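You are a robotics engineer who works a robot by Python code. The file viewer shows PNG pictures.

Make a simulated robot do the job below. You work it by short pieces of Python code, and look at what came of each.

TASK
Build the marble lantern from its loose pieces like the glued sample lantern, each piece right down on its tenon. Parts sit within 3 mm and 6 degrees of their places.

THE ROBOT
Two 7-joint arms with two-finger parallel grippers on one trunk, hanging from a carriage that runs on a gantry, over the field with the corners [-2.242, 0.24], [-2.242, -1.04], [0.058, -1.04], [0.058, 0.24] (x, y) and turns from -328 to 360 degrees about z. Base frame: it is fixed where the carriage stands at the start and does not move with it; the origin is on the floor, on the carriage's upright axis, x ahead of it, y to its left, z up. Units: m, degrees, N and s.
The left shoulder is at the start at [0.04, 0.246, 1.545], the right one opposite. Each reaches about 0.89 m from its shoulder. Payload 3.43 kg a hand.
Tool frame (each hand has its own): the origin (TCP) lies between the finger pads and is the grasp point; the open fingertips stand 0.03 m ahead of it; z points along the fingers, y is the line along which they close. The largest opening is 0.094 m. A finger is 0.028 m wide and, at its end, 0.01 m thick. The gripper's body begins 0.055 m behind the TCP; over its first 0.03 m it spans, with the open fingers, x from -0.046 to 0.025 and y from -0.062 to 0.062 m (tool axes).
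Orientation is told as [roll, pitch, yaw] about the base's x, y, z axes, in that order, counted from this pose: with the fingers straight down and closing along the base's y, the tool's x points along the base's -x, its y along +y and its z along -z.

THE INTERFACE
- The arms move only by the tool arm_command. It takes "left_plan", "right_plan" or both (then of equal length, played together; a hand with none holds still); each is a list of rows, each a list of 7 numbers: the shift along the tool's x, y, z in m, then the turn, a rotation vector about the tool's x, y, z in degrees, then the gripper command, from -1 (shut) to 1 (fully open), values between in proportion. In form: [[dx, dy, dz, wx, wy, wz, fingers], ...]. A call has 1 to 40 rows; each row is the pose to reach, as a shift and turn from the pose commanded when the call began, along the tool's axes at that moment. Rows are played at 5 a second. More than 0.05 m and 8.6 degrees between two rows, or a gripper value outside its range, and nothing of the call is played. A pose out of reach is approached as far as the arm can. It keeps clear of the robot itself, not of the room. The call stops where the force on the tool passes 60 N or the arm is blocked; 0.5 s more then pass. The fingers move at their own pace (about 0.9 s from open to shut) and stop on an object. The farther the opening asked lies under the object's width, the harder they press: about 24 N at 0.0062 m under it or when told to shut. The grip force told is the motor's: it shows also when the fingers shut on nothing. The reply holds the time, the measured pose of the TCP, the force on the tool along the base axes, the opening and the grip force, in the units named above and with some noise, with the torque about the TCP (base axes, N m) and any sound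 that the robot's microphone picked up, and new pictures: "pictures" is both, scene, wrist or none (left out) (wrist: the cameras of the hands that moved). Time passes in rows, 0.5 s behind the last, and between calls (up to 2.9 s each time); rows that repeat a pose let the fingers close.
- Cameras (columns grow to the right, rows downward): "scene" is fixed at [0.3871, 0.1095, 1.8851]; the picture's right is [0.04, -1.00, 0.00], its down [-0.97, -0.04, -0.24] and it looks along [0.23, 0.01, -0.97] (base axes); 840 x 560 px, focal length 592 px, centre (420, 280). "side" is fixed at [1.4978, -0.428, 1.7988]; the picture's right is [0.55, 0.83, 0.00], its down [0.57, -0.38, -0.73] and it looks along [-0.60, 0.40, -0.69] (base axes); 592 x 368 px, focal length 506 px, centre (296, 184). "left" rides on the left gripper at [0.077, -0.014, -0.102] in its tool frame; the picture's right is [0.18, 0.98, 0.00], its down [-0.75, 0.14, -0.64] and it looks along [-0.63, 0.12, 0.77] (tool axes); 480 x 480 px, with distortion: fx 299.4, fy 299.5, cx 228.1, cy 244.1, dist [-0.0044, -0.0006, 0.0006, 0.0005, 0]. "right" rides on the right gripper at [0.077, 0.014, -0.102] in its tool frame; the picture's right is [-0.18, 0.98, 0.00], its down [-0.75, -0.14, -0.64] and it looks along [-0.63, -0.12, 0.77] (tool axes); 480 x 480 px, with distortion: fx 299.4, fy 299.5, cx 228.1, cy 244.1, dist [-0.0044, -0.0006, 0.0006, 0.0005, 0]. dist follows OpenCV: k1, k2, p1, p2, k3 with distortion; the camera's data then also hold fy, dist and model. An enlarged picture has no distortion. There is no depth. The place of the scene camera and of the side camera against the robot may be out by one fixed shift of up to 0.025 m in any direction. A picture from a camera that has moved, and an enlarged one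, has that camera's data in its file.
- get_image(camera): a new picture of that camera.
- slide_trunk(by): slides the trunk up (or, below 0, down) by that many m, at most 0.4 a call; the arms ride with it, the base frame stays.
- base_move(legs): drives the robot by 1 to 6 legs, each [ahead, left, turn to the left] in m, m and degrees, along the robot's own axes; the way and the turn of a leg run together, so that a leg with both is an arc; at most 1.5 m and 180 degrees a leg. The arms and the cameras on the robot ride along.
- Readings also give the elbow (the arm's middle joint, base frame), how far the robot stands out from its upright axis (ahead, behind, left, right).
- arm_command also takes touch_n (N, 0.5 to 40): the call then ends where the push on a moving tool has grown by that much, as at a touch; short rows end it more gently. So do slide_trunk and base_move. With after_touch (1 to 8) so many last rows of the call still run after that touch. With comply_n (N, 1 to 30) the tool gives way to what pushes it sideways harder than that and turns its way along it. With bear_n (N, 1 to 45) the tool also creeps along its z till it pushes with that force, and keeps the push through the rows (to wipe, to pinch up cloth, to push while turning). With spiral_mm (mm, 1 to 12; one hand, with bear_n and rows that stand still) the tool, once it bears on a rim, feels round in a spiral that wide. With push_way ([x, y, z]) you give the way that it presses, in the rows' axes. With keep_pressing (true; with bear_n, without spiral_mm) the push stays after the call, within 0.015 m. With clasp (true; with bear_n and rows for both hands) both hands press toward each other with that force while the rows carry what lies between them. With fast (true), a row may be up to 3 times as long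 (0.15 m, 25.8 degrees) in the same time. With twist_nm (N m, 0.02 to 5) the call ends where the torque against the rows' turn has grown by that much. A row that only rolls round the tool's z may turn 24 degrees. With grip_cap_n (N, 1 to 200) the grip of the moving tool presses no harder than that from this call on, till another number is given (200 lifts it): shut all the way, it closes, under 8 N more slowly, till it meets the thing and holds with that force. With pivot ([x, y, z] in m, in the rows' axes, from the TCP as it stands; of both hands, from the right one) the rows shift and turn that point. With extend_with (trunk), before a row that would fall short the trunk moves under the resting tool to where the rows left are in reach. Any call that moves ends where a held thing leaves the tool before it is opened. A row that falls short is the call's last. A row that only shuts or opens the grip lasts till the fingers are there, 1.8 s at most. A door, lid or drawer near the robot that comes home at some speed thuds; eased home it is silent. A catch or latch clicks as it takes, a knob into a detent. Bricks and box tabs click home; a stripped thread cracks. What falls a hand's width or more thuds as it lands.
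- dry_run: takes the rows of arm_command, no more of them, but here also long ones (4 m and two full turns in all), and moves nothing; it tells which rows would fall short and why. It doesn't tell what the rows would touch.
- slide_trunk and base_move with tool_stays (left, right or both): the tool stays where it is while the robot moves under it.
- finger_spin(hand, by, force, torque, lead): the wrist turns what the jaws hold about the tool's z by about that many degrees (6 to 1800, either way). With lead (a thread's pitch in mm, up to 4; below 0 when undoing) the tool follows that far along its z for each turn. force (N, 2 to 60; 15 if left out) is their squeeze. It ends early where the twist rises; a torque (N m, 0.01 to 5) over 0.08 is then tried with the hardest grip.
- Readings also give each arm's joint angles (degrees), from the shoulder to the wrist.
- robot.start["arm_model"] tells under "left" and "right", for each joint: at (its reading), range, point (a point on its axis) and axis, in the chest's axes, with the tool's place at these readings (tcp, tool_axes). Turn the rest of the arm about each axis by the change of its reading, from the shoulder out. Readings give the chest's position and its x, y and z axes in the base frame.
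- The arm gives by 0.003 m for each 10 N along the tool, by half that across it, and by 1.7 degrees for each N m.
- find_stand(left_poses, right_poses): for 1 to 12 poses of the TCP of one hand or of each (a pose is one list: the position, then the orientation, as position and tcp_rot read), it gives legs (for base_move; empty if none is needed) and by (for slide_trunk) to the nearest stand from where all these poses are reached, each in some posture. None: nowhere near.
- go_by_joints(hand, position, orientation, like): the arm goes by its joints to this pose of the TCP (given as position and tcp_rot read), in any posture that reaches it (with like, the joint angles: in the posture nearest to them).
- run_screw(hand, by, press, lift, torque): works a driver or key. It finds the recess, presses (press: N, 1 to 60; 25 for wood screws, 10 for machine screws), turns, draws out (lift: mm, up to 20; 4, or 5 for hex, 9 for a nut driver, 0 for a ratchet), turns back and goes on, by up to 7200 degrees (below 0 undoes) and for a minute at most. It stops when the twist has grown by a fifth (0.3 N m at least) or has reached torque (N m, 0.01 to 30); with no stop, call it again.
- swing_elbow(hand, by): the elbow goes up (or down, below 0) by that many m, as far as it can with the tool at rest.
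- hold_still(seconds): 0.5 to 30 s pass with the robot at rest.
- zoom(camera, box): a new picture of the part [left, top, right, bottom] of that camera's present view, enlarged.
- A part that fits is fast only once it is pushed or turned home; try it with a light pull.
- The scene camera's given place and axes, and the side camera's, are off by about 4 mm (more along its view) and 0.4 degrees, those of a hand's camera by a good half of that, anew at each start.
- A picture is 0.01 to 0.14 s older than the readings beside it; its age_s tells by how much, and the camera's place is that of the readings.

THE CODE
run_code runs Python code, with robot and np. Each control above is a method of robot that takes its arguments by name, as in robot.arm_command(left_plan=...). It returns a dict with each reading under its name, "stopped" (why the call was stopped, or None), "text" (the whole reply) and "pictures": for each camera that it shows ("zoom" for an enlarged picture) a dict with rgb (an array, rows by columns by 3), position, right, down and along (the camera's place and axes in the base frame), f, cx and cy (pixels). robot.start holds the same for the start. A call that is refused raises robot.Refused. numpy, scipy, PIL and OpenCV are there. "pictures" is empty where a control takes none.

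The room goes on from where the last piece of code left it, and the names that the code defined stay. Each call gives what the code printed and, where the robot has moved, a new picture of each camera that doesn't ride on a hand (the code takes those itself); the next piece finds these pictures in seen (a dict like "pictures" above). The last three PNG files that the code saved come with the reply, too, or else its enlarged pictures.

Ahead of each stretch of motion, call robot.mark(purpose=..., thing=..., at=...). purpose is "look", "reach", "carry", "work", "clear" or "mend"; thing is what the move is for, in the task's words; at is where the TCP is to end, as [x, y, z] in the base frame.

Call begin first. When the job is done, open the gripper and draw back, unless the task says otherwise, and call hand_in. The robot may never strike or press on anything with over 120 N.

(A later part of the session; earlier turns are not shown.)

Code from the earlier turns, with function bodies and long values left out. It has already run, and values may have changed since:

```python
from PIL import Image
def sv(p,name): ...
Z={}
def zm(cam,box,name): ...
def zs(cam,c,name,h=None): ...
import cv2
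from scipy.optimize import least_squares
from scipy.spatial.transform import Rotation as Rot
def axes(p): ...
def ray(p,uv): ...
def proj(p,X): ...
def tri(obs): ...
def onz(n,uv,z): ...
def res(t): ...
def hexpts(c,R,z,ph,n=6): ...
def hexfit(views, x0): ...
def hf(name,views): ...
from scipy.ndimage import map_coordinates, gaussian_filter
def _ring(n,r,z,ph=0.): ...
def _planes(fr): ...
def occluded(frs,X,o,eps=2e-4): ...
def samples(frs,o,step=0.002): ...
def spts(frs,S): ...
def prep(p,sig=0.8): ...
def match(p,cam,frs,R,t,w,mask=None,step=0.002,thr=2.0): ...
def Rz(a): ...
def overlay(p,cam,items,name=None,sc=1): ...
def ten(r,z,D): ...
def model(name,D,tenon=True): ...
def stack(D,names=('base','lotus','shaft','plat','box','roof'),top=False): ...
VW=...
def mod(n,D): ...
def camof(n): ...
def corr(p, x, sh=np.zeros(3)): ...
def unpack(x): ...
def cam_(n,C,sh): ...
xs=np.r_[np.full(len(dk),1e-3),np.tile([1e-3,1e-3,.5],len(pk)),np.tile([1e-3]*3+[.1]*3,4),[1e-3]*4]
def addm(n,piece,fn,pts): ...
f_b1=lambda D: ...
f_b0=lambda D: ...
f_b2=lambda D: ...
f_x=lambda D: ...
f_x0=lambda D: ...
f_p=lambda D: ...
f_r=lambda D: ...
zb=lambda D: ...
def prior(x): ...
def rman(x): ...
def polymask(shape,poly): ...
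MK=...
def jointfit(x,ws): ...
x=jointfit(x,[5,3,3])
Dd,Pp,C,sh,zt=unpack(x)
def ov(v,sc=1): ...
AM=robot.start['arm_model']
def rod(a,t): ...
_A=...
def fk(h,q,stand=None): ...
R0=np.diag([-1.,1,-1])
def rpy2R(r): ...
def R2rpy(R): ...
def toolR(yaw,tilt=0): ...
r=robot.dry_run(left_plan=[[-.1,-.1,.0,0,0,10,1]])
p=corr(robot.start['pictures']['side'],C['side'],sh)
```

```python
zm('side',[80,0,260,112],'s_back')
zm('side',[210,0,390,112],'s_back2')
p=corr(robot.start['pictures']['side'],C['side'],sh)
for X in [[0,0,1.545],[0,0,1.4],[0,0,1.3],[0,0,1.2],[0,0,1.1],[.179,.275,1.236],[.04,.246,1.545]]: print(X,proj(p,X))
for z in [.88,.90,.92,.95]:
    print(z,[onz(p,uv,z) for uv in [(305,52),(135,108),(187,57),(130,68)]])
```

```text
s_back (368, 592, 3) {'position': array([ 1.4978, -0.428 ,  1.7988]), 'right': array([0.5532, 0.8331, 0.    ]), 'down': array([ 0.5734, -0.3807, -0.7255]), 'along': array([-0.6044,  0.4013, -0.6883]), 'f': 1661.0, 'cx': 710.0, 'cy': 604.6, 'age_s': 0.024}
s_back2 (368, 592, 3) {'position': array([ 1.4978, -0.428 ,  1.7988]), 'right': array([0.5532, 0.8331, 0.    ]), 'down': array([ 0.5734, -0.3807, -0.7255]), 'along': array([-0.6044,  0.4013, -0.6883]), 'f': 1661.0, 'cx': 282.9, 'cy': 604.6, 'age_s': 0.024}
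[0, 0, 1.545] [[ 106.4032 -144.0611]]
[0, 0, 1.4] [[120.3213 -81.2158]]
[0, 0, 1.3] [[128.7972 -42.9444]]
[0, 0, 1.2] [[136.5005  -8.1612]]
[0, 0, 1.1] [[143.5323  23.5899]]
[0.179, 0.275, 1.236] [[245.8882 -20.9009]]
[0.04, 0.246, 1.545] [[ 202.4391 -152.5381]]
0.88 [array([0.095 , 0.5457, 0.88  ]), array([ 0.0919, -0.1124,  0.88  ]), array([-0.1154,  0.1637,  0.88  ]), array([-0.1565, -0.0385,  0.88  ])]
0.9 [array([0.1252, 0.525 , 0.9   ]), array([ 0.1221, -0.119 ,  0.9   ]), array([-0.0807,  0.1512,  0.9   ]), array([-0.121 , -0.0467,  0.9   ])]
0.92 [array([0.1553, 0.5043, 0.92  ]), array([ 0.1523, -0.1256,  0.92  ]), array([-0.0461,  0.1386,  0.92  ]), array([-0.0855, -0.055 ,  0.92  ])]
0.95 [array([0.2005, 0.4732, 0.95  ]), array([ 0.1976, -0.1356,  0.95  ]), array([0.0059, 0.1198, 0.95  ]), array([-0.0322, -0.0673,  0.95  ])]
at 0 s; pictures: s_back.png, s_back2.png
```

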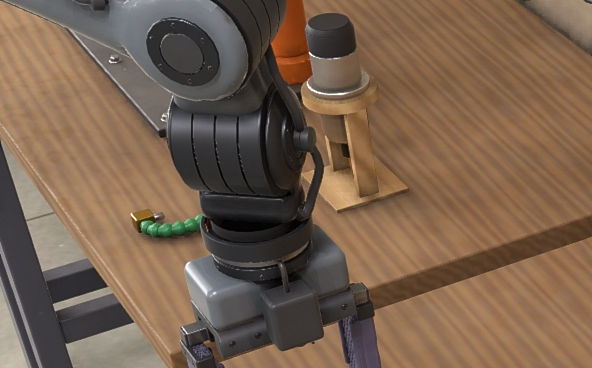

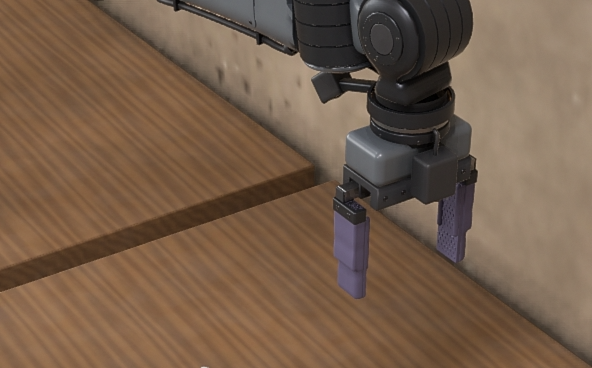

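```python
def jac(h,q,stand):
    p,R,pts,axs=fk(h,q,stand); return p,R,pts,np.r_[np.cross(axs,p-pts).T,axs.T]
def ik(h,pos,R,q0,stand,it=60):
    q=np.array(q0,float); lo,hi=_A[h]['rng'].T
    for k in range(it):
        p,Rc,pts,J=jac(h,q,stand); e=np.r_[pos-p,Rot.from_matrix(R@Rc.T).as_rotvec()*.3]; J=J.copy(); J[3:]*=.3
        if np.linalg.norm(e)<2e-4: return q,True
        d=J.T@np.linalg.solve(J@J.T+1e-4*np.eye(6),e); d=np.degrees(d); d*=min(1,25/np.abs(d).max())
        q=np.clip(q+d,lo,hi)
    return q,False
rng=np.random.default_rng(0)
def sols(h,pos,R,stand,n=25):
    lo,hi=_A[h]['rng'].T; out=[]
    for k in range(n):
        q,ok=ik(h,pos,R,lo+(hi-lo)*rng.uniform(.15,.85,7),stand,40)
        if ok: out.append(q)
    return out
ZT=0.8494
HT=dict(base=.032,lotus=.028,shaft=.080,plat=.0265,box=.052,roof=.036,collar=.021,jewel=.041)
RAD=dict(base=.075,lotus=.041,shaft=.025,plat=.05,box=.033,roof=.066,collar=.02,jewel=.019)
ORD=list(HT)
LOC={k:np.array(v) for k,v in Pp.items()}; LOC['jewel']=np.array([1.0326,.2332,0])
def obstacles(k):
    # k: index of the piece being handled
    O=[];z=ZT
    for n in ORD: O.append((*LOC['sample'][:2],RAD[n],z,z+HT[n])); z+=HT[n]
    z=ZT
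    for n in ORD[:k]: O.append((*LOC['base'][:2],RAD[n],z,z+HT[n])); z+=HT[n]
    O.append((*LOC['base'][:2],.015,z,z+.012))
    for n in ORD[k+1:]: O.append((*LOC[n][:2],RAD[n],ZT,ZT+HT[n]+.012))
    return np.array(O)
def spheres(h,q,stand):
    p,R,pts,axs=fk(h,q,stand); S=[]
    for a,b,r0,r1,n in [(pts[1],pts[3],.06,.055,7),(pts[3],pts[4],.055,.045,8),(pts[4],pts[5],.055,.05,3),(pts[5],p-R[:,2]*.11,.05,.045,3)]:
        for u in np.linspace(0,1,n): S.append([*(a+(b-a)*u),r0+(r1-r0)*u])
    for v,r in [((.088,-.014,-.11),.025),((-.01,.045,-.08),.035),((-.01,-.045,-.08),.035),((-.04,0,-.08),.025)]: S.append([*(p+R@np.array(v)),r])
    return np.array(S)
def clear(h,q,stand,O):
    S=spheres(h,q,stand)
    dr=np.maximum(np.hypot(S[:,None,0]-O[None,:,0],S[:,None,1]-O[None,:,1])-O[None,:,2],0)
    dz=np.maximum(np.maximum(O[None,:,3]-S[:,None,2],S[:,None,2]-O[None,:,4]),0)
    return min((np.hypot(dr,dz)-S[:,None,3]).min(),(S[:,2]-S[:,3]-ZT).min(),(.59-S[:,1]-S[:,3]).min())
def marg(h,q): lo,hi=_A[h]['rng'].T; return np.minimum(q-lo,hi-q).min()
def show(name,k,pos,yaw,tilt,stand,h='left'):
    O=obstacles(k); ss=sols(h,np.array(pos),toolR(yaw,tilt),stand)
    if not ss: print(name,'none');return
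    ss.sort(key=lambda q:fk(h,q,stand)[2][3][2])
    for q in [ss[0],ss[len(ss)//2],ss[-1]]: print(name,len(ss),q.round(0),'elb',fk(h,q,stand)[2][3].round(2),'clr %.3f mar %.0f'%(clear(h,q,stand,O),marg(h,q)))
st=[.058,.10,-60,1.30]
show('lotus',1,[1.01,0.003,.91],-31,30,st)
show('lotusP',1,[.655,.123,.94],-16,30,st)
show('shaft',2,[.852,.256,.915],0,0,st)
show('shaftP',2,[.668,.12,.975],-16,0,st)
show('plat',3,[.393,.225,.908],-24.4,0,st)
show('platP',3,[.668,.12,1.05],-16,0,st)
show('box',4,[.815,.14,.90],-39,0,st)
show('roof',5,[.352,.009,.917],-78,0,st)
show('roofP',5,[.668,.12,1.135],-16,0,st)
show('collar',6,[.894,.06,.885],-23.3,0,st)
show('jewel',7,[1.025,.233,.88],0,30,st)
```

```text
lotus 16 [ 45.  35.  42.  32.  -6. -59. -20.] elb [0.58 0.12 1.13] clr 0.054 mar 30
lotus 16 [ 63.  35.  66.  17.  34. -42. -74.] elb [0.6  0.09 1.19] clr 0.054 mar 15
lotus 16 [  77.   55. -125.   26.  -26.   24.  120.] elb [0.62 0.14 1.23] clr 0.054 mar 22
lotusP 20 [ -0. -18.  59. 133.  -7. -88. -11.] elb [0.23 0.14 0.97] clr 0.065 mar 5
lotusP 20 [  68.  -14.   98.  130.   81.  -54. -156.] elb [ 0.4  -0.1   1.17] clr 0.095 mar 3
lotusP 20 [  5. 112. -55. 133. -24. -39. 152.] elb [0.58 0.34 1.4 ] clr 0.095 mar 11
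shaft 16 [  16.   30.   66.   73.  -11. -107.    1.] elb [0.5  0.21 1.03] clr 0.039 mar 8
shaft 16 [  75.   40.  103.   55.   81.   -8. -125.] elb [0.61 0.11 1.23] clr 0.039 mar 3
shaft 16 [-48. 119. -37.  74.  -2.  35. 172.] elb [0.62 0.23 1.38] clr 0.039 mar 0
shaftP 6 [  87.   -1.   98.  114.   84.   -6. -159.] elb [ 0.48 -0.09  1.28] clr 0.102 mar 0
shaftP 6 [ 40. 102. -59. 116. -69.   0. 151.] elb [0.58 0.37 1.34] clr 0.102 mar 15
shaftP 6 [-13. 124. -33. 119. -35.  10. 162.] elb [0.58 0.28 1.46] clr 0.102 mar 10
plat none
platP 3 [  98.   -2.   93.  118.   84.    6. -163.] elb [ 0.48 -0.09  1.34] clr 0.097 mar 0
platP 3 [  98.   -2.   93.  118.   84.    6. -163.] elb [ 0.48 -0.09  1.34] clr 0.097 mar 0
platP 3 [ 100.   -1.   95.  118.   81.    7. -163.] elb [ 0.48 -0.09  1.36] clr 0.097 mar 3
box 14 [  20.   19.   61.   81.  -27. -109.  -15.] elb [0.47 0.15 1.01] clr -0.022 mar 6
box 14 [ 54.  85. -75.  73. -69.   3.  99.] elb [0.61 0.31 1.27] clr 0.020 mar 15
box 14 [-53. 126. -23.  83.  -9.  28. 140.] elb [0.62 0.18 1.39] clr 0.020 mar 13
roof 2 [  71.   51. -102.  144.  -84.  -28.  165.] elb [0.61 0.12 1.22] clr 0.087 mar 0
roof 2 [  71.   51. -102.  144.  -84.  -28.  165.] elb [0.61 0.12 1.22] clr 0.087 mar 0
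roof 2 [  71.   51. -102.  144.  -84.  -28.  165.] elb [0.61 0.12 1.22] clr 0.087 mar 0
roofP 4 [ 32. 113. -30. 119. -84.  19. 152.] elb [0.55 0.38 1.42] clr 0.104 mar 0
roofP 4 [ 32. 113. -30. 119. -84.  19. 152.] elb [0.55 0.38 1.42] clr 0.104 mar 0
roofP 4 [  2. 147. -36. 123. -33.  32. 164.] elb [0.47 0.28 1.57] clr 0.104 mar 0
collar 17 [ 32.  31.  41.  52.  -9. -95.  -4.] elb [0.54 0.14 1.07] clr -0.052 mar 20
collar 17 [ 39.  44.  32.  31. -61. -82.  46.] elb [0.59 0.17 1.14] clr -0.040 mar 23
collar 17 [ 63.  51. -21.   2. -68. -46.  58.] elb [0.62 0.13 1.23] clr 0.027 mar 0
jewel 18 [ 33.  43.  57.  32.   7. -54. -15.] elb [0.58 0.19 1.12] clr -0.036 mar 30
jewel 18 [ 31.  60.  11.  17. -35. -34.  49.] elb [0.6  0.24 1.17] clr 0.024 mar 15
jewel 18 [  71.   68. -138.   30.  -16.   21.  152.] elb [0.62 0.23 1.23] clr 0.038 mar 9
at 0 s; pictures: none, as the robot has not moved
```

```python
def best(k,pos,yaws,tilt,stand,h='left',n=10):
    O=obstacles(k); b=None
    for yaw in yaws:
        for q in sols(h,np.array(pos),toolR(yaw,tilt),stand,n):
            if abs(q[2])>100 or abs(q[6])>120: continue
            c=clear(h,q,stand,O); m=marg(h,q); sc=min(c/.04,m/20)
            if b is None or sc>b[0]: b=(sc,yaw,q,c,m)
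    return b
def rep(name,*a,**k):
    b=best(*a,**k); print(' ',name,'none' if b is None else 'yaw %.0f %s clr %.3f mar %.0f elb %s'%(b[1],b[2].round(0),b[3],b[4],fk('left',b[2],a[4])[2][3].round(2)))
for st in [[.058,.10,-60,1.46],[.058,.0,-45,1.44],[.058,-.05,-30,1.40]]:
    print(st,fk('left',_A['left']['at'],st)[2][1])
    rep('lotusP',1,[.655,.123,.94],[-16,-76,44],28,st)
    rep('shaft',2,[.852,.256,.915],[0,-30,20],0,st)
    rep('shaftP',2,[.668,.12,.975],[-16,-46],0,st)
    rep('plat',3,[.393,.225,.908],[-24.4,35.6,-84.4],0,st)
    rep('platP',3,[.668,.12,1.05],[-16,-76,44],0,st)
    rep('box',4,[.815,.14,.90],[21,-39],0,st)
    rep('roof',5,[.352,.009,.917],[-78,-18],0,st)
    rep('roofP',5,[.668,.12,1.135],[-16,-76,44],0,st)
    rep('jewelP',7,[.66,.12,1.16],[-16,-46,14],28,st)
```

```text
[0.058, 0.1, -60, 1.46] [0.2912 0.1885 1.46  ]
  lotusP yaw -76 [-11.  92. -57. 101.   6.  -3.  76.] clr 0.091 mar 43 elb [0.59 0.35 1.44]
  shaft yaw 20 [ 15.  31.  63.  47.  -0. -81.  13.] clr 0.049 mar 34 elb [0.5  0.21 1.2 ]
  shaftP yaw -46 [  2.  86. -39. 100. -53. -10. 112.] clr 0.102 mar 31 elb [0.6  0.33 1.41]
  plat yaw -84 [  7.  82. -93. 125.  -6. -43.  70.] clr 0.104 mar 19 elb [0.58 0.35 1.38]
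  platP yaw -76 [-33. 117. -22. 112. -29.   4. 101.] clr 0.097 mar 30 elb [0.61 0.25 1.56]
  box yaw -39 [ 12.  36.  39.  44. -57. -67.  27.] clr 0.020 mar 27 elb [0.52 0.23 1.21]
  roof yaw -78 [-28.  11. -25. 118.  59. -87. -50.] clr 0.113 mar 25 elb [0.27 0.33 1.15]
  roofP yaw 44 [ 87.  -1.  98. 114.  84.  -6. -99.] clr 0.104 mar 0 elb [ 0.48 -0.09  1.44]
  jewelP yaw -16 [ -19.   16.   30.  136.   54. -105.  -26.] clr 0.072 mar 8 elb [0.34 0.31 1.15]
[0.058, 0.0, -45, 1.44] [0.2604 0.1458 1.44  ]
  lotusP yaw -16 [-14.  84. -37. 110. -16. -37. 117.] clr 0.095 mar 34 elb [0.5  0.37 1.38]
  shaft yaw 20 [ 29.  43.  38.  24. -30. -70.  40.] clr 0.049 mar 22 elb [0.53 0.22 1.24]
  shaftP yaw -46 [ 36.  80. -65.  96. -62. -11. 100.] clr 0.102 mar 22 elb [0.54 0.33 1.38]
  plat yaw -24 [ -8.  89. -73. 126. -11. -36. 117.] clr 0.104 mar 18 elb [0.5  0.38 1.4 ]
  platP yaw -76 [-44. 102.  12. 106. -57.  -0.  81.] clr 0.097 mar 22 elb [0.55 0.33 1.47]
  box yaw -39 [ 40.  19.  50.  36.  55. -67. -97.] clr 0.020 mar 29 elb [0.51 0.09 1.21]
  roof yaw -18 [-37.  -2.   6. 125. -48. -88.  69.] clr 0.113 mar 19 elb [0.13 0.26 1.15]
  roofP yaw -76 [-20. 120. -14. 114. -47.  13.  90.] clr 0.104 mar 27 elb [0.53 0.3  1.58]
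  jewelP yaw -46 [ 37. 116. -65. 128. -32.  -7. 106.] clr 0.070 mar 16 elb [0.44 0.41 1.54]
[0.058, -0.05, -30, 1.4] [0.2157 0.1432 1.4   ]
  lotusP yaw -76 [  62.   79. -100.   95.  -30.    7.   57.] clr 0.091 mar 47 elb [0.45 0.39 1.35]
  shaft none
  shaftP yaw -46 [ 63.  66. -82.  89. -73. -10.  94.] clr 0.102 mar 11 elb [0.49 0.33 1.33]
  plat yaw -84 [ 28.  92. -89. 128. -33. -31.  55.] clr 0.102 mar 16 elb [0.39 0.43 1.38]
  platP yaw -76 [-55. 124.  22. 101. -49.  12.  82.] clr 0.097 mar 11 elb [0.51 0.29 1.49]
  box yaw -39 [ 41.  28.  14.  30. -42. -74.   2.] clr 0.020 mar 28 elb [0.49 0.18 1.2 ]
  roof yaw -78 [-22.  28. -38. 129.  55. -98. -57.] clr 0.113 mar 15 elb [0.21 0.31 1.1 ]
  roofP yaw -76 [-43. 122.  24. 104. -62.  16.  80.] clr 0.104 mar 22 elb [0.49 0.31 1.52]
  jewelP yaw -46 [ 31.  96. -36. 120. -56.  -3. 101.] clr 0.070 mar 24 elb [0.4  0.43 1.43]
at 0 s; pictures: none, as the robot has not moved
```

```python
def outline(p,c,thr=None):
    im=p['rgb'].astype(float); g=gaussian_filter(im[...,2]/(im[...,0]+8),1.5); pts=[]
    for a in np.linspace(0,2*np.pi,120,endpoint=False):
        rr=np.arange(40,220,.5); u=c[0]+rr*np.cos(a); v=c[1]+rr*np.sin(a)
        ok=(v>2)&(v<im.shape[0]-2); pr=map_coordinates(gaussian_filter(im[...,2],1.5),[v[ok]-.5,u[ok]-.5],order=1)
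        k=np.argmin(np.gradient(pr)); pts.append((u[k],v[k]))
    return np.array(pts)
OL={'c_jewel':outline(Z['c_jewel'],(420,270)),'s_jewel':outline(Z['s_jewel'],(297,188))}
from scipy.spatial import ConvexHull
def jrings(y): return [(y[2],0),(y[3],y[4]),(y[5],y[6]),(y[7],y[8]),(.002,y[9])]
def rj(y):
    out=[]
    for v,pts in OL.items():
        X=np.vstack([hexpts(y[:2],r,ZT+z,0,48) for r,z in jrings(y)]); E=ConvexHull(proj(cam_(v,C,sh),X)).equations
        out.append((pts@E[:,:2].T+E[:,2]).max(1))
    tip=np.r_[y[:2],ZT+y[9]]
    return np.r_[np.concatenate(out),3*(proj(cam_('c_jewel',C,sh),tip)[0]-(402,145)),3*(proj(cam_('s_jewel',C,sh),tip)[0]-(318,99)),(y-y0)/.003]
y0=np.array([1.0326,.2332,.013,.0185,.008,.018,.018,.011,.03,.041])
s=least_squares(rj,y0,x_scale=1e-3,loss='soft_l1');print(s.x,np.median(abs(s.fun)));JW=s.x
fig=[]
for v in OL:
    im=Z[v]['rgb'].copy()
    for r,z in jrings(JW):
        for u,w in proj(cam_(v,C,sh),hexpts(JW[:2],r,ZT+z,0,100)): im[int(w),int(u)]=(255,0,0)
    fig.append(cv2.resize(im,(840,560)) if v[0]=='s' else im)
Image.fromarray(np.hstack(fig)).save('o1.png')
zs('side',(463,128),'s_sjewel',h=36)
```

```text
[1.0326 0.2332 0.0129 0.0175 0.0089 0.0175 0.019  0.0113 0.0296 0.0409] 0.29922282479505213
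s_sjewel (368, 592, 3) {'position': array([ 1.4978, -0.428 ,  1.7988]), 'right': array([0.5532, 0.8331, 0.    ]), 'down': array([ 0.5734, -0.3807, -0.7255]), 'along': array([-0.6044,  0.4013, -0.6883]), 'f': 5160.0, 'cx': -1408.6, 'cy': 755.6, 'age_s': 0.024}
at 0 s; pictures: o1.png, s_sjewel.png
```

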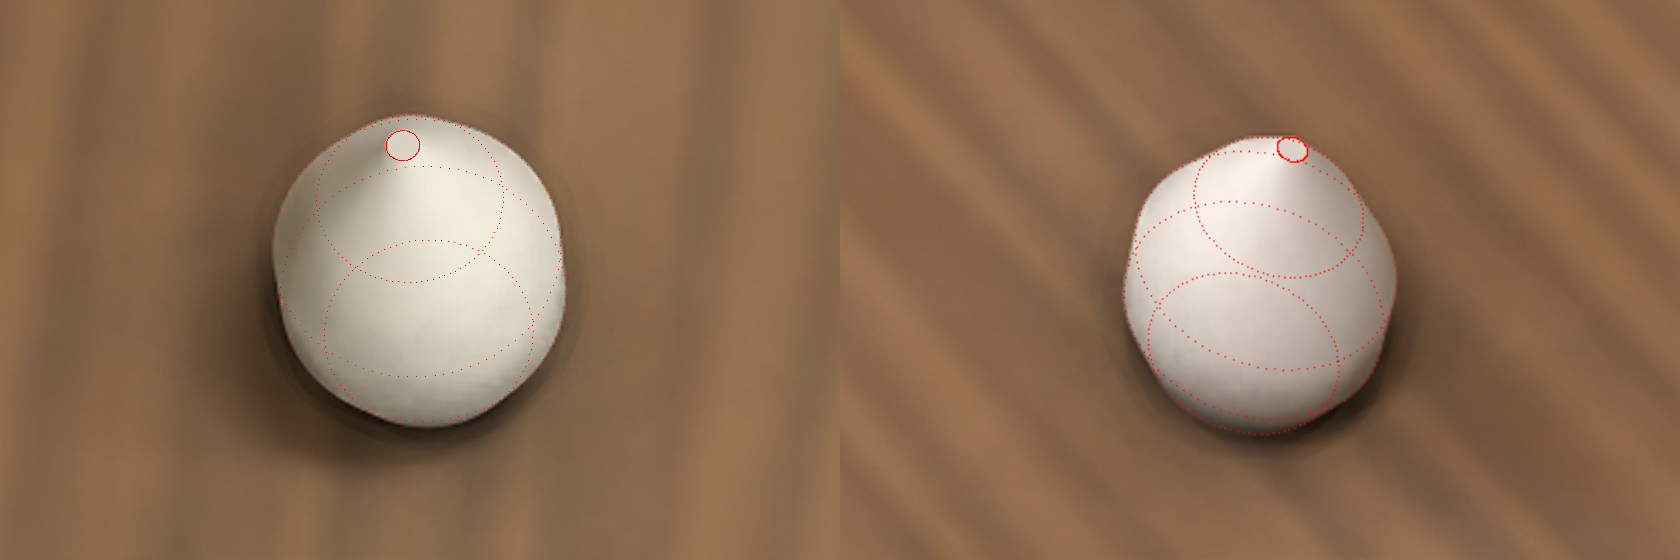

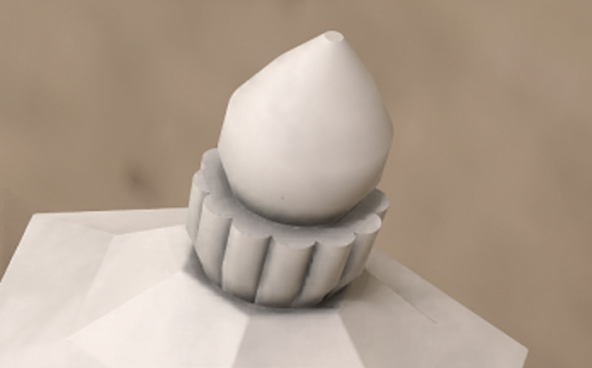

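```python
zs('scene',(250,30),'c_sjewel',h=36)
def unroll(v,c,z0,prof,res=.00025,na=720):
    prof=np.array(prof); zz=np.arange(prof[0,1],prof[-1,1],res)[::-1]; rr=np.interp(zz,prof[:,1],prof[:,0]); sl=-np.gradient(rr,zz)
    a=np.radians(np.arange(na)*360/na-180); cam=cam_(v,C,sh)
    X=np.stack([c[0]+rr[:,None]*np.cos(a),c[1]+rr[:,None]*np.sin(a),z0+zz[:,None]+0*a],-1)
    N=np.stack([np.cos(a)+0*rr[:,None],np.sin(a)+0*rr[:,None],sl[:,None]+0*a],-1); N/=np.linalg.norm(N,axis=-1,keepdims=True)
    V=cam['position']-X; V/=np.linalg.norm(V,axis=-1,keepdims=True); vis=(N*V).sum(-1)>.15
    q=proj(cam,X.reshape(-1,3)); g=Z[v]['rgb'].astype(float).mean(2)
    return map_coordinates(g,[q[:,1]-.5,q[:,0]-.5],order=1).reshape(vis.shape),vis
def enh(I,vis,s=10,k=14):
    b=gaussian_filter(I*vis,s,mode='wrap')/np.maximum(gaussian_filter(vis*1.,s,mode='wrap'),1e-3); return np.where(vis,np.clip(128+k*(gaussian_filter(I,1.)-b),0,255),0).astype(np.uint8)
ztop=ZT+sum(HT[k] for k in ORD[:-1])
rows=[enh(*unroll('s_jewel',JW[:2],ZT,jrings(JW))),enh(*unroll('s_sjewel',LOC['sample'],1.1665-.0409,jrings(JW))),enh(*unroll('c_jewel',JW[:2],ZT,jrings(JW))),enh(*unroll('c_sjewel',LOC['sample'],1.1665-.0409,jrings(JW)))]
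Image.fromarray(np.vstack(rows)).resize((1440,8*rows[0].shape[0])).save('o1.png')
pr=[(.0235,0),(.0235,.08)]
rows=[]
for v,c,z in [('s_shaftbox',LOC['shaft'],ZT),('c_shaftbox',LOC['shaft'],ZT),('s_samplelow',LOC['sample'],ZT+.06),('c_samplelow',LOC['sample'],ZT+.06)]:
    I,vis=unroll(v,c,z,pr,res=.0003); 
    a=LOC['shaft'][2] if 'shaft' in v else 0
    rows.append(np.roll((I*vis).astype(np.uint8),-int(round(a*2)),1))
Image.fromarray(np.vstack(rows)).save('o2.png')
pr=[(.039,.008),(.036,.018),(.029,.027)]; rows=[]
for v,c,z in [('s_lotus',LOC['lotus'],ZT),('c_lotus',LOC['lotus'],ZT),('s_samplelow',LOC['sample'],ZT+.032),('c_samplelow',LOC['sample'],ZT+.032)]:
    I,vis=unroll(v,c,z,pr,res=.0002,na=1440); a=LOC['lotus'][2] if 'lotus' in v else 0
    rows.append(np.roll((I*vis).astype(np.uint8),-int(round(a*4)),1))
Image.fromarray(np.vstack(rows)).save('o3.png')
```

```text
c_sjewel (560, 840, 3) {'position': array([0.3871, 0.1095, 1.8851]), 'right': array([ 0.0433, -0.9991,  0.    ]), 'down': array([-0.971 , -0.0421, -0.2352]), 'along': array([ 0.235 ,  0.0102, -0.9719]), 'f': 9213.5, 'cx': 3064.4, 'cy': 4168.9, 'age_s': 0.044}
at 0 s; pictures: o1.png, o2.png, o3.png
```

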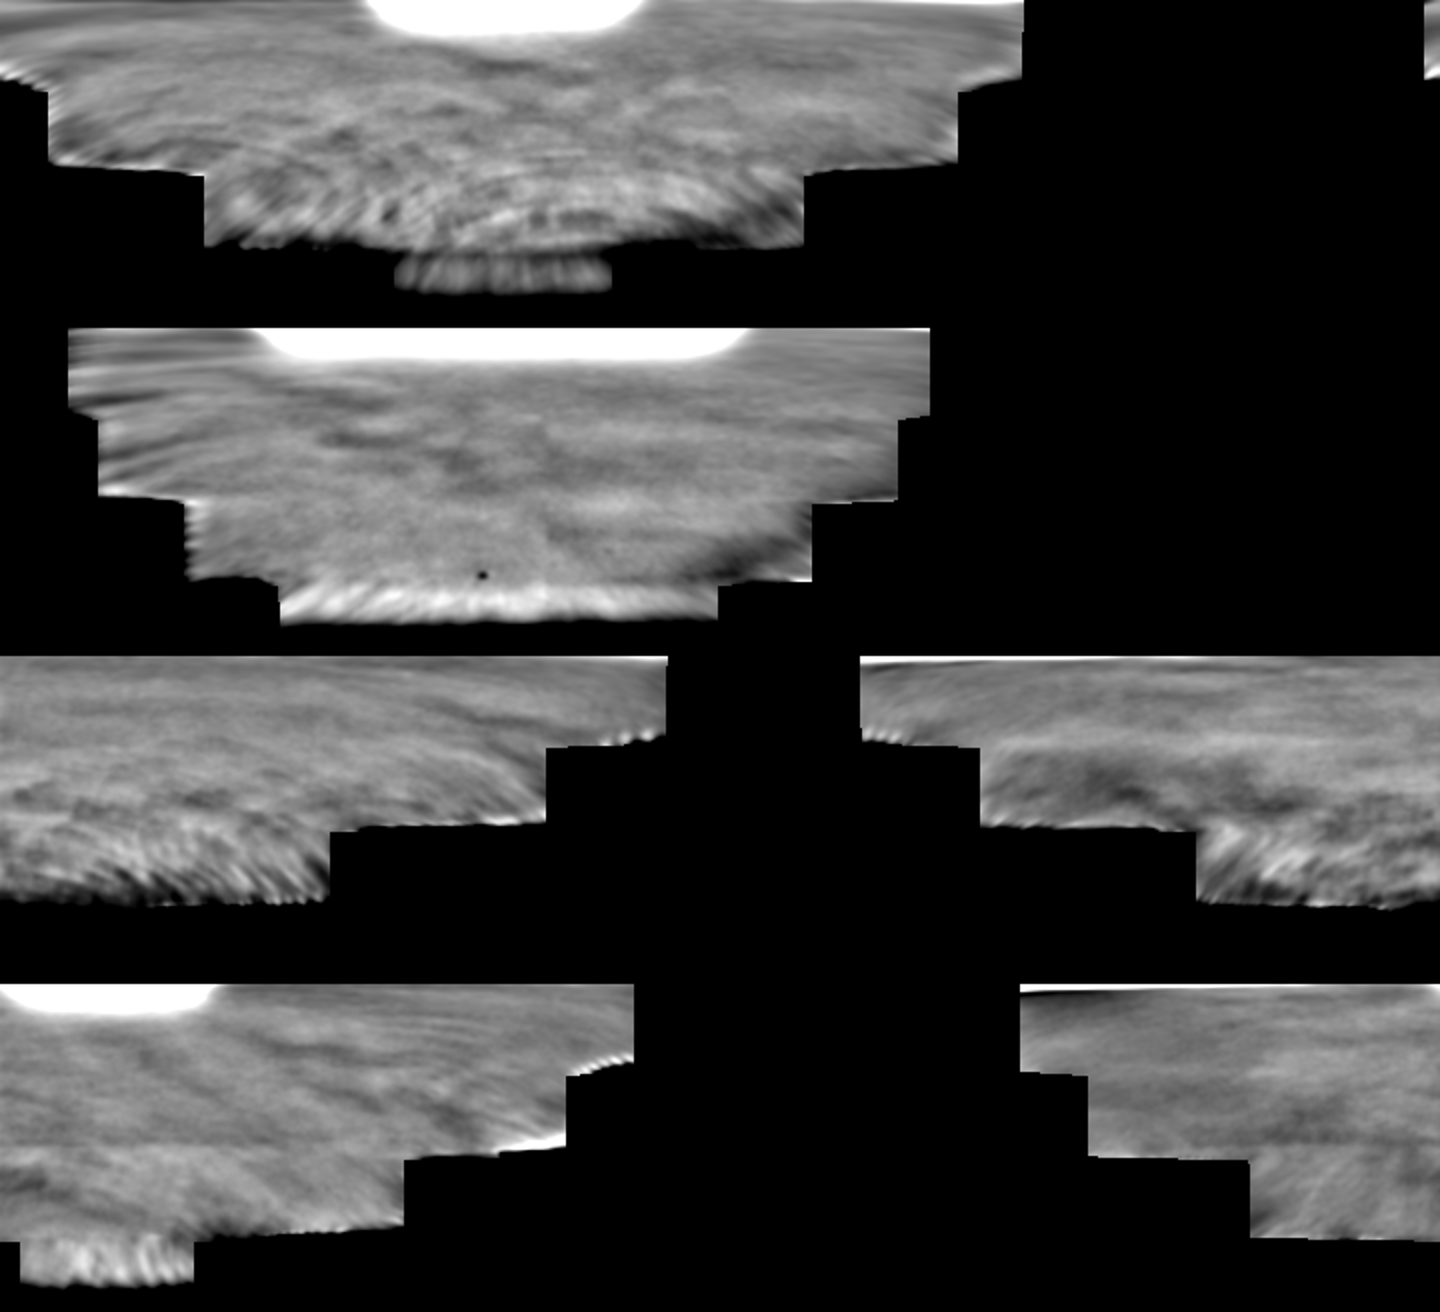

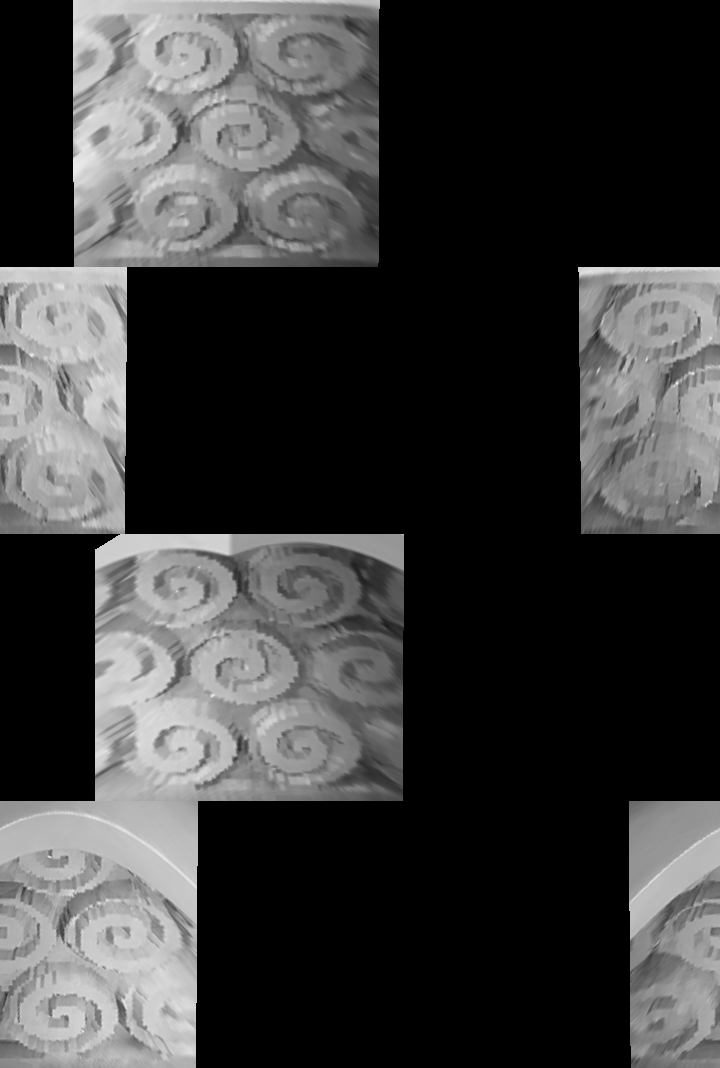

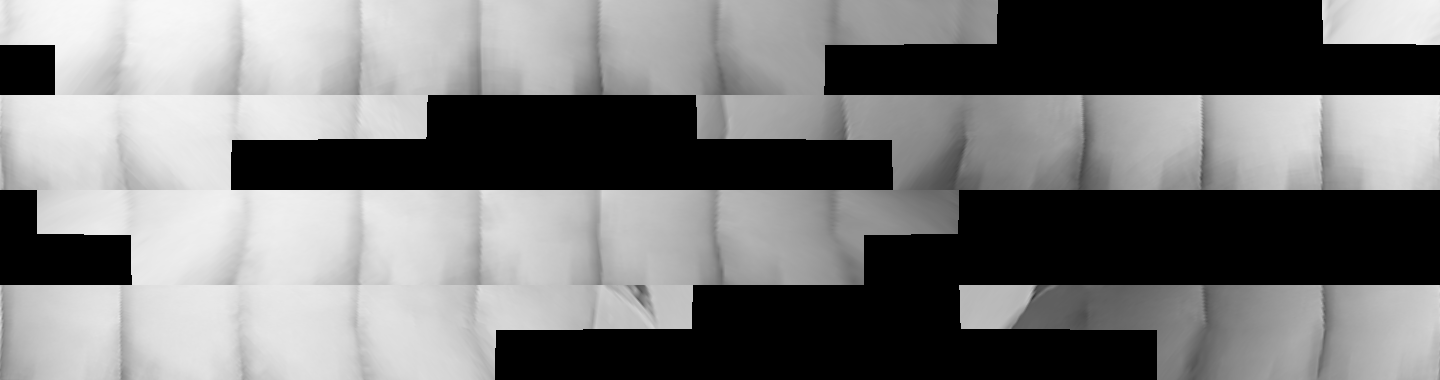

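```python
from scipy.interpolate import PchipInterpolator
LOG=[]; ST={'r':robot.start}
def upd(r,show=True):
    ST['r']=r; LOG.append({k:v for k,v in r.items() if k not in('pictures',)})
    if show:
        print('t',r['clock'],'stop',r['stopped'],'pos',r['left_position'],'rot',r['left_tcp_rot'],'F',r['left_ft_force'],'M',r['left_moment'],'open',r['left_opening'],'grip',r['left_grip_force'])
        print('   q',r['left_joint angles'],'elb',r['left_elbow'],'base',r.get('robot x, y, heading'),'chest',r.get('chest position'))
    return r
def cur():
    r=ST['r']; return np.array(r['left_position']),rpy2R(r['left_tcp_rot'])
def stand():
    r=ST['r']; b=r['robot x, y, heading']; return [b[0],b[1],b[2],r['chest position'][2]]
def yt(R):
    y=R[:,1]; yaw=np.degrees(np.arctan2(-y[0],y[1])); z=Rz(-yaw)@R[:,2]; return yaw,np.degrees(np.arctan2(z[0],-z[2]))
def gcmd(w): return float(np.clip(2*w/.094-1,-1,1))
def poses(wps,v=.2,w=32,blend=.04,start=None,nmin=3):
    """wps: [(pos,yaw,tilt)]; a flowing path from the present pose, corners rounded"""
    p0,Rc=start or cur(); y0,t0=yt(Rc)
    K=np.array([np.r_[p0,y0,t0]]+[np.r_[p,y,t] for p,y,t in wps])
    sc=np.array([1,1,1,v/w,v/w]); L=np.linalg.norm(np.diff(K,axis=0)*sc,axis=1)
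    pts=[K[0]]
    for i in range(1,len(K)-1):
        b0=min(blend,L[i-1]*(.5 if i>1 else .7)); b1=min(blend*2,L[i]*(.5 if i<len(K)-2 else .7))
        if i==len(K)-2 and i>1: b0=min(blend*2,L[i-1]*.5); b1=min(blend,L[i]*.7)
        a=K[i]+(K[i-1]-K[i])*b0/L[i-1]; c=K[i]+(K[i+1]-K[i])*b1/L[i]
        for u in np.linspace(0,1,12): pts.append((1-u)**2*a+2*u*(1-u)*K[i]+u*u*c)
    pts=np.array(pts+[K[-1]]); s=np.r_[0,np.cumsum(np.linalg.norm(np.diff(pts,axis=0)*sc,axis=1)+1e-9)]
    n=max(nmin,int(np.ceil(s[-1]/(v*.2)))+2)
    vel=np.minimum(1,np.minimum(np.arange(n)+.7,n-np.arange(n)-.4)/2.5); u=np.cumsum(vel)/vel.sum()
    res=Rot.from_matrix(toolR(y0,t0).T@Rc).as_rotvec(); out=[]
    for f in u:
        k=np.array([np.interp(f*s[-1],s,pts[:,j]) for j in range(5)])
        out.append((k[:3],toolR(k[3],k[4])@Rot.from_rotvec(res*(1-f)).as_matrix()))
    return out
def rows(P,g,start=None):
    p0,Rc=start or cur(); g=np.broadcast_to(g,len(P))
    return [[*map(float,Rc.T@(p-p0)),*map(float,np.degrees(Rot.from_matrix(Rc.T@R).as_rotvec())),float(gg)] for (p,R),gg in zip(P,g)]
def sim(P,k,q=None,st=None):
    q=np.array(ST['r']['left_joint angles']) if q is None else q; st=st or stand(); O=obstacles(k) if np.isscalar(k) else k; cl=[];mg=[];okk=True
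    for p,R in P:
        q,ok=ik('left',p,R,q,st); okk&=ok; cl.append(clear('left',q,st,O)); mg.append(marg('left',q))
    print('sim ok',okk,'n',len(P),'q',q.round(0),'clr %.3f mar %.0f'%(min(cl),min(mg)),'elb',fk('left',q,st)[2][3].round(3)); return q
robot.mark(purpose='reach',thing='jewel (top piece of the lantern)',at=[1.024,.231,.883])
r=upd(robot.base_move(legs=[[.056,.05,0],[0,0,-65]],tool_stays='left')); print(r['text'])
```

```text
t 1.0 stop None pos [0.531, 0.3385, 1.0765] rot [0.0, 0.1, -0.1] F [-0.7, -0.2, 0.0] M [0.0, -0.02, -0.01] open 0.0943 grip 0.0
   q [16.6, 3.0, 8.9, 83.8, 1.8, -100.7, -11.1] elb [0.175, 0.2769, 1.2312] base [0.0136, 0.0095, -0.1] chest [0.0099, 0.0091, 1.5453]
clock: 1.0
left_position: [0.531, 0.3385, 1.0765]
left_tcp_rot: [0.0, 0.1, -0.1]
left_ft_force: [-0.7, -0.2, 0.0]
left_moment: [0.0, -0.02, -0.01]
left_opening: 0.0943
left_grip_force: 0.0
left_joint angles: [16.6, 3.0, 8.9, 83.8, 1.8, -100.7, -11.1]
left_elbow: [0.175, 0.2769, 1.2312]
right_position: [0.565, -0.1385, 1.1328]
right_tcp_rot: [-0.1, 0.1, 0.0]
right_ft_force: [-1.1, -0.4, 0.3]
right_moment: [0.03, -0.02, 0.03]
right_opening: 0.094
right_grip_force: 0.1
right_joint angles: [79.8, 20.8, -99.7, 69.2, -74.2, -4.2, 138.7]
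right_elbow: [0.3693, -0.3288, 1.4787]
trunk travel left (down, up): [-0.698, 0.083]
robot x, y, heading: [0.0136, 0.0095, -0.1]
stands out: [0.618, 0.094, 0.391, 0.415]
chest position: [0.0099, 0.0091, 1.5453]
chest axes: [[1.0, 0.0, -0.0002], [0.0, 1.0, -0.0002], [0.0002, 0.0002, 1.0]]
cut short: leg 1
at 1 s; pictures: scene, side
```

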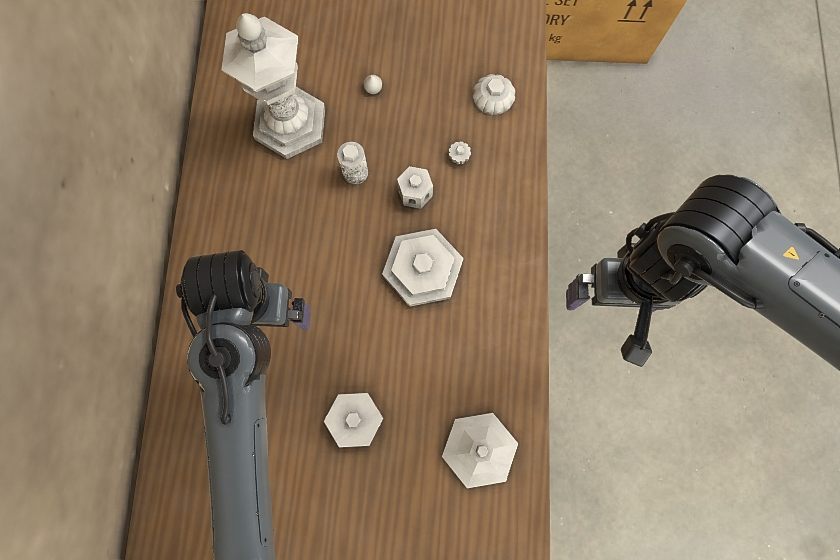

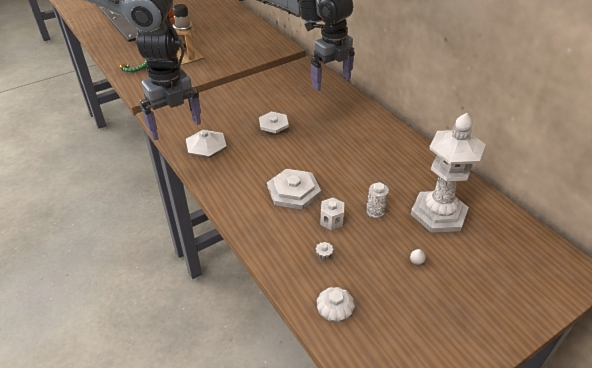

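```python
print({k:v for k,v in r.items() if k not in('pictures','text')}.keys())
for pos,rot in [([1.02,-.005,.91],[0,-20,-31]),([1.024,.231,.883],[0,-28,15]),([1.015,0,.91],[0,-25,-31])]:
    print(robot.find_stand(left_poses=[pos+rot])['text'])
print(robot.find_stand(left_poses=[[1.024,.231,.883,0,-28,15],[1.015,0,.91,0,-25,-31],[.885,.06,.905,0,-28,15]])['text'])
```

```text
dict_keys(['stopped', 'clock', 'left_position', 'left_tcp_rot', 'left_ft_force', 'left_moment', 'left_opening', 'left_grip_force', 'left_joint angles', 'left_elbow', 'right_position', 'right_tcp_rot', 'right_ft_force', 'right_moment', 'right_opening', 'right_grip_force', 'right_joint angles', 'right_elbow', 'trunk travel left (down, up)', 'robot x, y, heading', 'stands out', 'chest position', 'chest axes', 'cut short'])
legs: [[0.0484, 0.0, 0.0], [0.0, 0.0, -90.0]]
by: -0.4
legs: [[0.0484, 0.075, 0.0], [0.0, 0.0, -60.0]]
by: -0.5
legs: [[0.0484, 0.0, 0.0], [0.0, 0.0, -60.0]]
by: -0.4
legs: [[0.0484, 0.0, 0.0], [0.0, 0.0, -60.0]]
by: -0.4
at 1 s; pictures: scene, side
```

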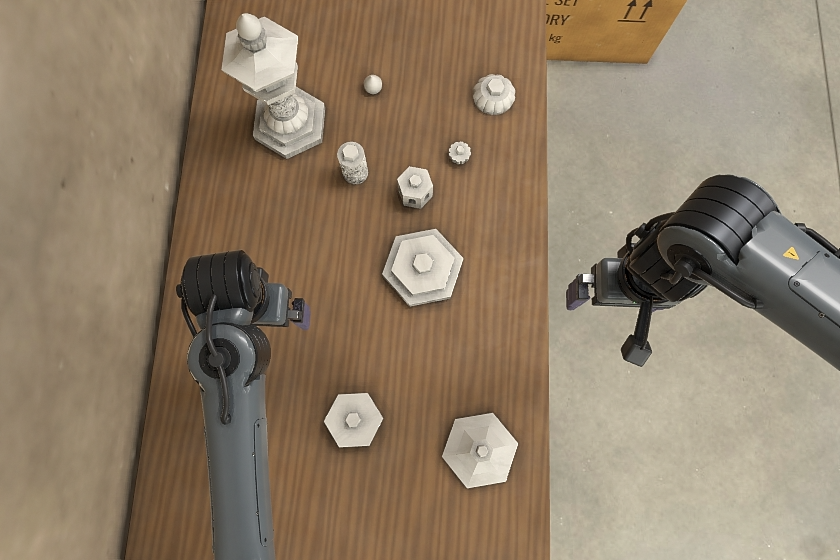

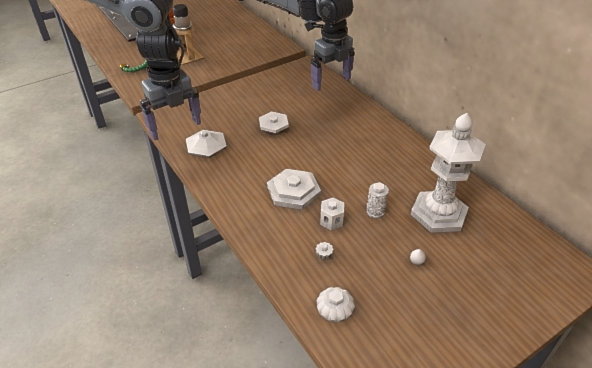

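```python
for row in [[.02,0,0,0,0,0,1],[.05,0,0,0,0,0,1],[.12,0,0,0,0,0,1],[0,0,-.05,0,0,0,1],[0,0,-.15,0,0,0,1],[0,0,0,0,8,0,1],[0,0,0,0,-8,0,1],[.05,-.05,0,0,0,0,1]]:
    print(row,robot.dry_run(left_plan=[row])['text'])
```

```text
[0.02, 0, 0, 0, 0, 0, 1] every row is in reach
[0.05, 0, 0, 0, 0, 0, 1] left hand would fall short: row 1 (row 1: the arm would meet the robot's body; short by 0.02 m and 0.0 degrees; another posture of the arm reaches the last pose; with extend_with the robot looks for a place from which the rows are in reach)
[0.12, 0, 0, 0, 0, 0, 1] left hand would fall short: row 1 (row 1: the arm would meet the robot's body; short by 0.09 m and 0.0 degrees; another posture of the arm reaches the last pose; with extend_with the robot looks for a place from which the rows are in reach)
[0, 0, -0.05, 0, 0, 0, 1] left hand would fall short: row 1 (row 1: the arm would meet the robot's body; short by 0.051 m and 0.0 degrees; another posture of the arm reaches the last pose; with extend_with the robot looks for a place from which the rows are in reach)
[0, 0, -0.15, 0, 0, 0, 1] left hand would fall short: row 1 (row 1: the arm would meet the robot's body; short by 0.151 m and 0.0 degrees; another posture of the arm reaches the last pose; with extend_with the robot looks for a place from which the rows are in reach)
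[0, 0, 0, 0, 8, 0, 1] left hand would fall short: row 1 (row 1: the arm would meet the robot's body; short by 0.0 m and 8.0 degrees; another posture of the arm reaches the last pose; with extend_with the robot looks for a place from which the rows are in reach)
[0, 0, 0, 0, -8, 0, 1] every row is in reach
[0.05, -0.05, 0, 0, 0, 0, 1] every row is in reach
at 1 s; pictures: scene, side
```

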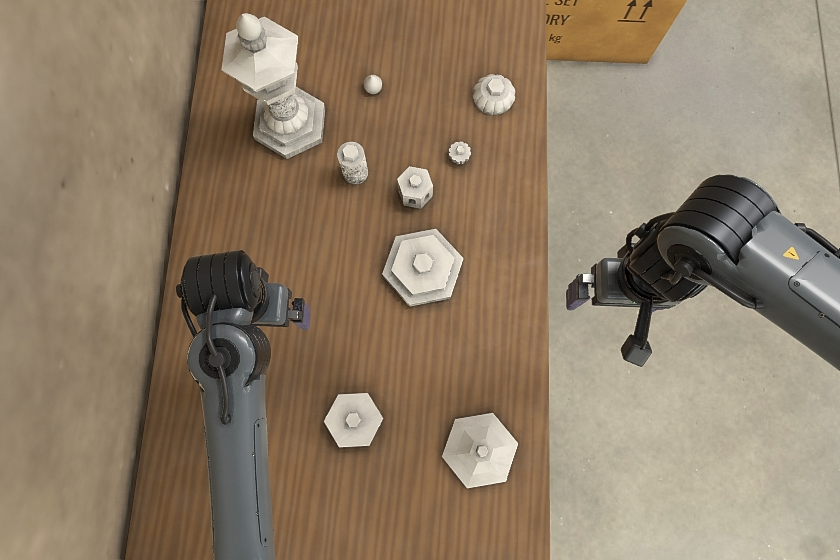

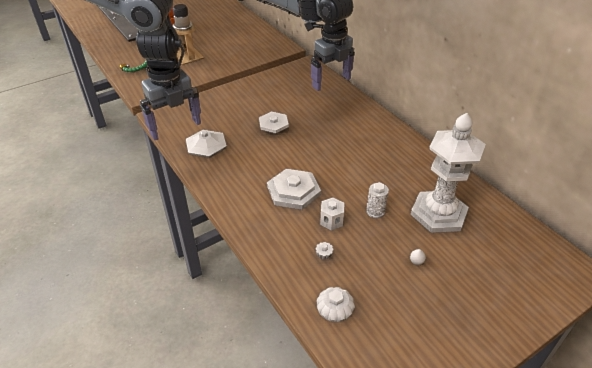

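```python
def go(P,g,show=True,**k):
    return upd(robot.arm_command(left_plan=rows(P,g),**k),show)
def dry(P): 
    t=robot.dry_run(left_plan=rows(P,1))['text']; print(t); return t.startswith('every row')
P=poses([([.76,.25,1.16],8,28)])
q=sim(P,0)
for hd in np.linspace(0,-65,14):
    q,ok=ik('left',*P[-1],q,[.058,.05,hd,1.545])
print(q.round(0),ok)
if dry(P):
    robot.mark(purpose='reach',thing='jewel (top piece of the lantern)',at=[1.024,.231,.883])
    go(P,np.linspace(1,gcmd(.062),len(P)))
    r=upd(robot.base_move(legs=[[.047,.04,0],[0,0,-65]],tool_stays='left')); print(r.get('cut short'))
```

```text
sim ok True n 10 q [ 44.  -1.  -4.  52.   9. -68.   2.] clr 0.175 mar 15 elb [0.31  0.248 1.321]
[  7.   3.  84. 111.  12. -87. -25.] True
every row is in reach
t 3.6 stop None pos [0.7606, 0.2507, 1.1596] rot [-0.2, -28.0, 8.4] F [0.1, -0.1, -0.1] M [-0.01, -0.01, 0.0] open 0.0617 grip 0.1
   q [44.8, -1.0, -3.8, 50.3, 9.2, -67.3, 2.8] elb [0.3114, 0.2463, 1.3261] base [0.0135, 0.0095, -0.1] chest [0.01, 0.0091, 1.5453]
t 14.7 stop None pos [0.76, 0.2519, 1.1598] rot [0.0, -28.1, 8.3] F [-0.4, -0.3, -0.1] M [0.03, 0.0, 0.0] open 0.0617 grip 0.1
   q [7.1, 3.0, 84.7, 110.5, 10.2, -86.6, -23.5] elb [0.359, 0.098, 1.211] base [0.058, 0.0494, -64.8] chest [0.0565, 0.0474, 1.5457]
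None
at 15 s; pictures: scene, side
```

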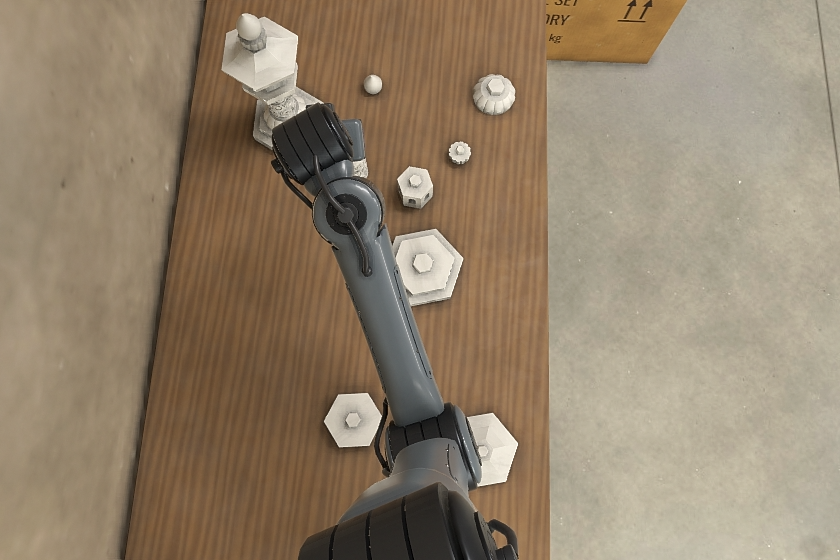

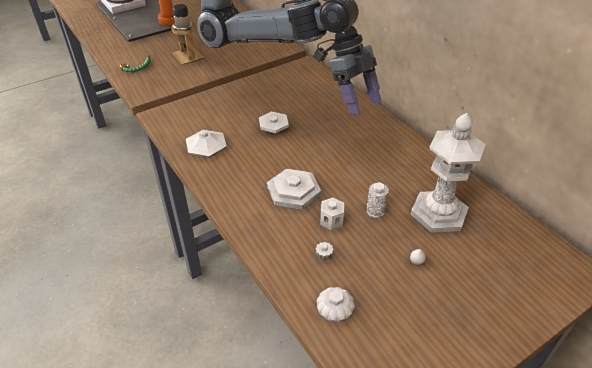

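```python
NP=[0]
def snap(tag=None,cam='left'):
    p=robot.get_image(camera=cam)['pictures'][cam]; NP[0]+=1; n='%s%02d'%(cam[0],NP[0]); p['tcp']=cur(); Z[n]=p; return n
def zoomat(cam,X,half,name,c=None):
    """enlarged picture round the point X; half: half width in m"""
    if cam in('left','right'):
        p=robot.get_image(camera=cam)['pictures'][cam]; W,Hh=480,480
    else: p=corr(robot.start['pictures'][cam],C[cam],sh); Hh,W=robot.start['pictures'][cam]['rgb'].shape[:2]
    u,v=proj(p,X)[0]; d=np.linalg.norm(np.array(X)-p['position']); hh=max(half/d*p['f'],Hh/12); hw=hh*W/Hh
    u=np.clip(u,hw,W-hw); v=np.clip(v,hh,Hh-hh)
    z=robot.zoom(camera=cam,box=[int(round(b)) for b in (max(0,u-hw),max(0,v-hh),min(W,u+hw),min(Hh,v+hh))])['pictures']['zoom']; z['tcp']=cur(); Z[name]=z; return z
n=snap(); sv(Z[n],'h0.png'); print(n)
zoomat('left',[*LOC['shaft'][:2],ZT+.05],.065,'l_a_shaft'); zoomat('left',[*LOC['box'][:2],ZT+.03],.06,'l_a_box'); zoomat('left',[*LOC['base'][:2],ZT+.03],.09,'l_a_base')
JY,JT=15,28
Gj=np.array([.002,0,.0215])
gj=np.r_[JW[:2],ZT+.0155]-toolR(JY,JT)@Gj; print(gj)
hov=gj+np.array([-.018,-.005,.05])
P=poses([(hov+[0,0,.265],JY,JT)]); q=sim(P,0)
st=stand(); st[3]-=.265
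O=np.array([o for o in obstacles(0) if abs(o[0]-LOC['jewel'][0])>1e-3]+[(*LOC['base'][:2],.075,ZT,ZT+.044)])
sim([(hov,toolR(JY,JT)),(gj,toolR(JY,JT))],O,q,st)
if dry(P):
    robot.mark(purpose='reach',thing='jewel (top piece of the lantern)',at=list(gj))
    go(P,gcmd(.062))
    upd(robot.slide_trunk(by=-.265))
    n=snap(); sv(Z[n],'h1.png'); print(n)
```

```text
l01
[1.0246 0.2311 0.8848]
sim ok True n 9 q [ 20.  44.  63.  53.  14. -71.  -6.] clr 0.113 mar 27 elb [0.566 0.145 1.338]
sim ok True n 2 q [ 24.  49.  63.  34.  11. -59.  -4.] clr 0.039 mar 32 elb [0.585 0.148 1.101]
every row is in reach
t 16.9 stop None pos [1.007, 0.2248, 1.1998] rot [-0.1, -27.7, 15.0] F [-0.2, -0.2, 0.0] M [0.01, 0.02, 0.0] open 0.0617 grip 0.0
   q [19.6, 43.8, 63.5, 52.8, 14.3, -71.9, -6.1] elb [0.5649, 0.1451, 1.3372] base [0.0579, 0.0494, -64.8] chest [0.0563, 0.0474, 1.5457]
t 20.5 stop None pos [1.0041, 0.224, 0.9361] rot [-0.2, -27.7, 15.0] F [-0.4, 0.4, 0.0] M [-0.01, 0.0, -0.03] open 0.0617 grip 0.1
   q [19.7, 43.7, 63.5, 52.9, 14.7, -71.9, -6.5] elb [0.5644, 0.1442, 1.0711] base [0.058, 0.0494, -64.8] chest [0.0568, 0.0486, 1.2806]
l02
at 21 s; pictures: scene, side, h0.png, h1.png
```

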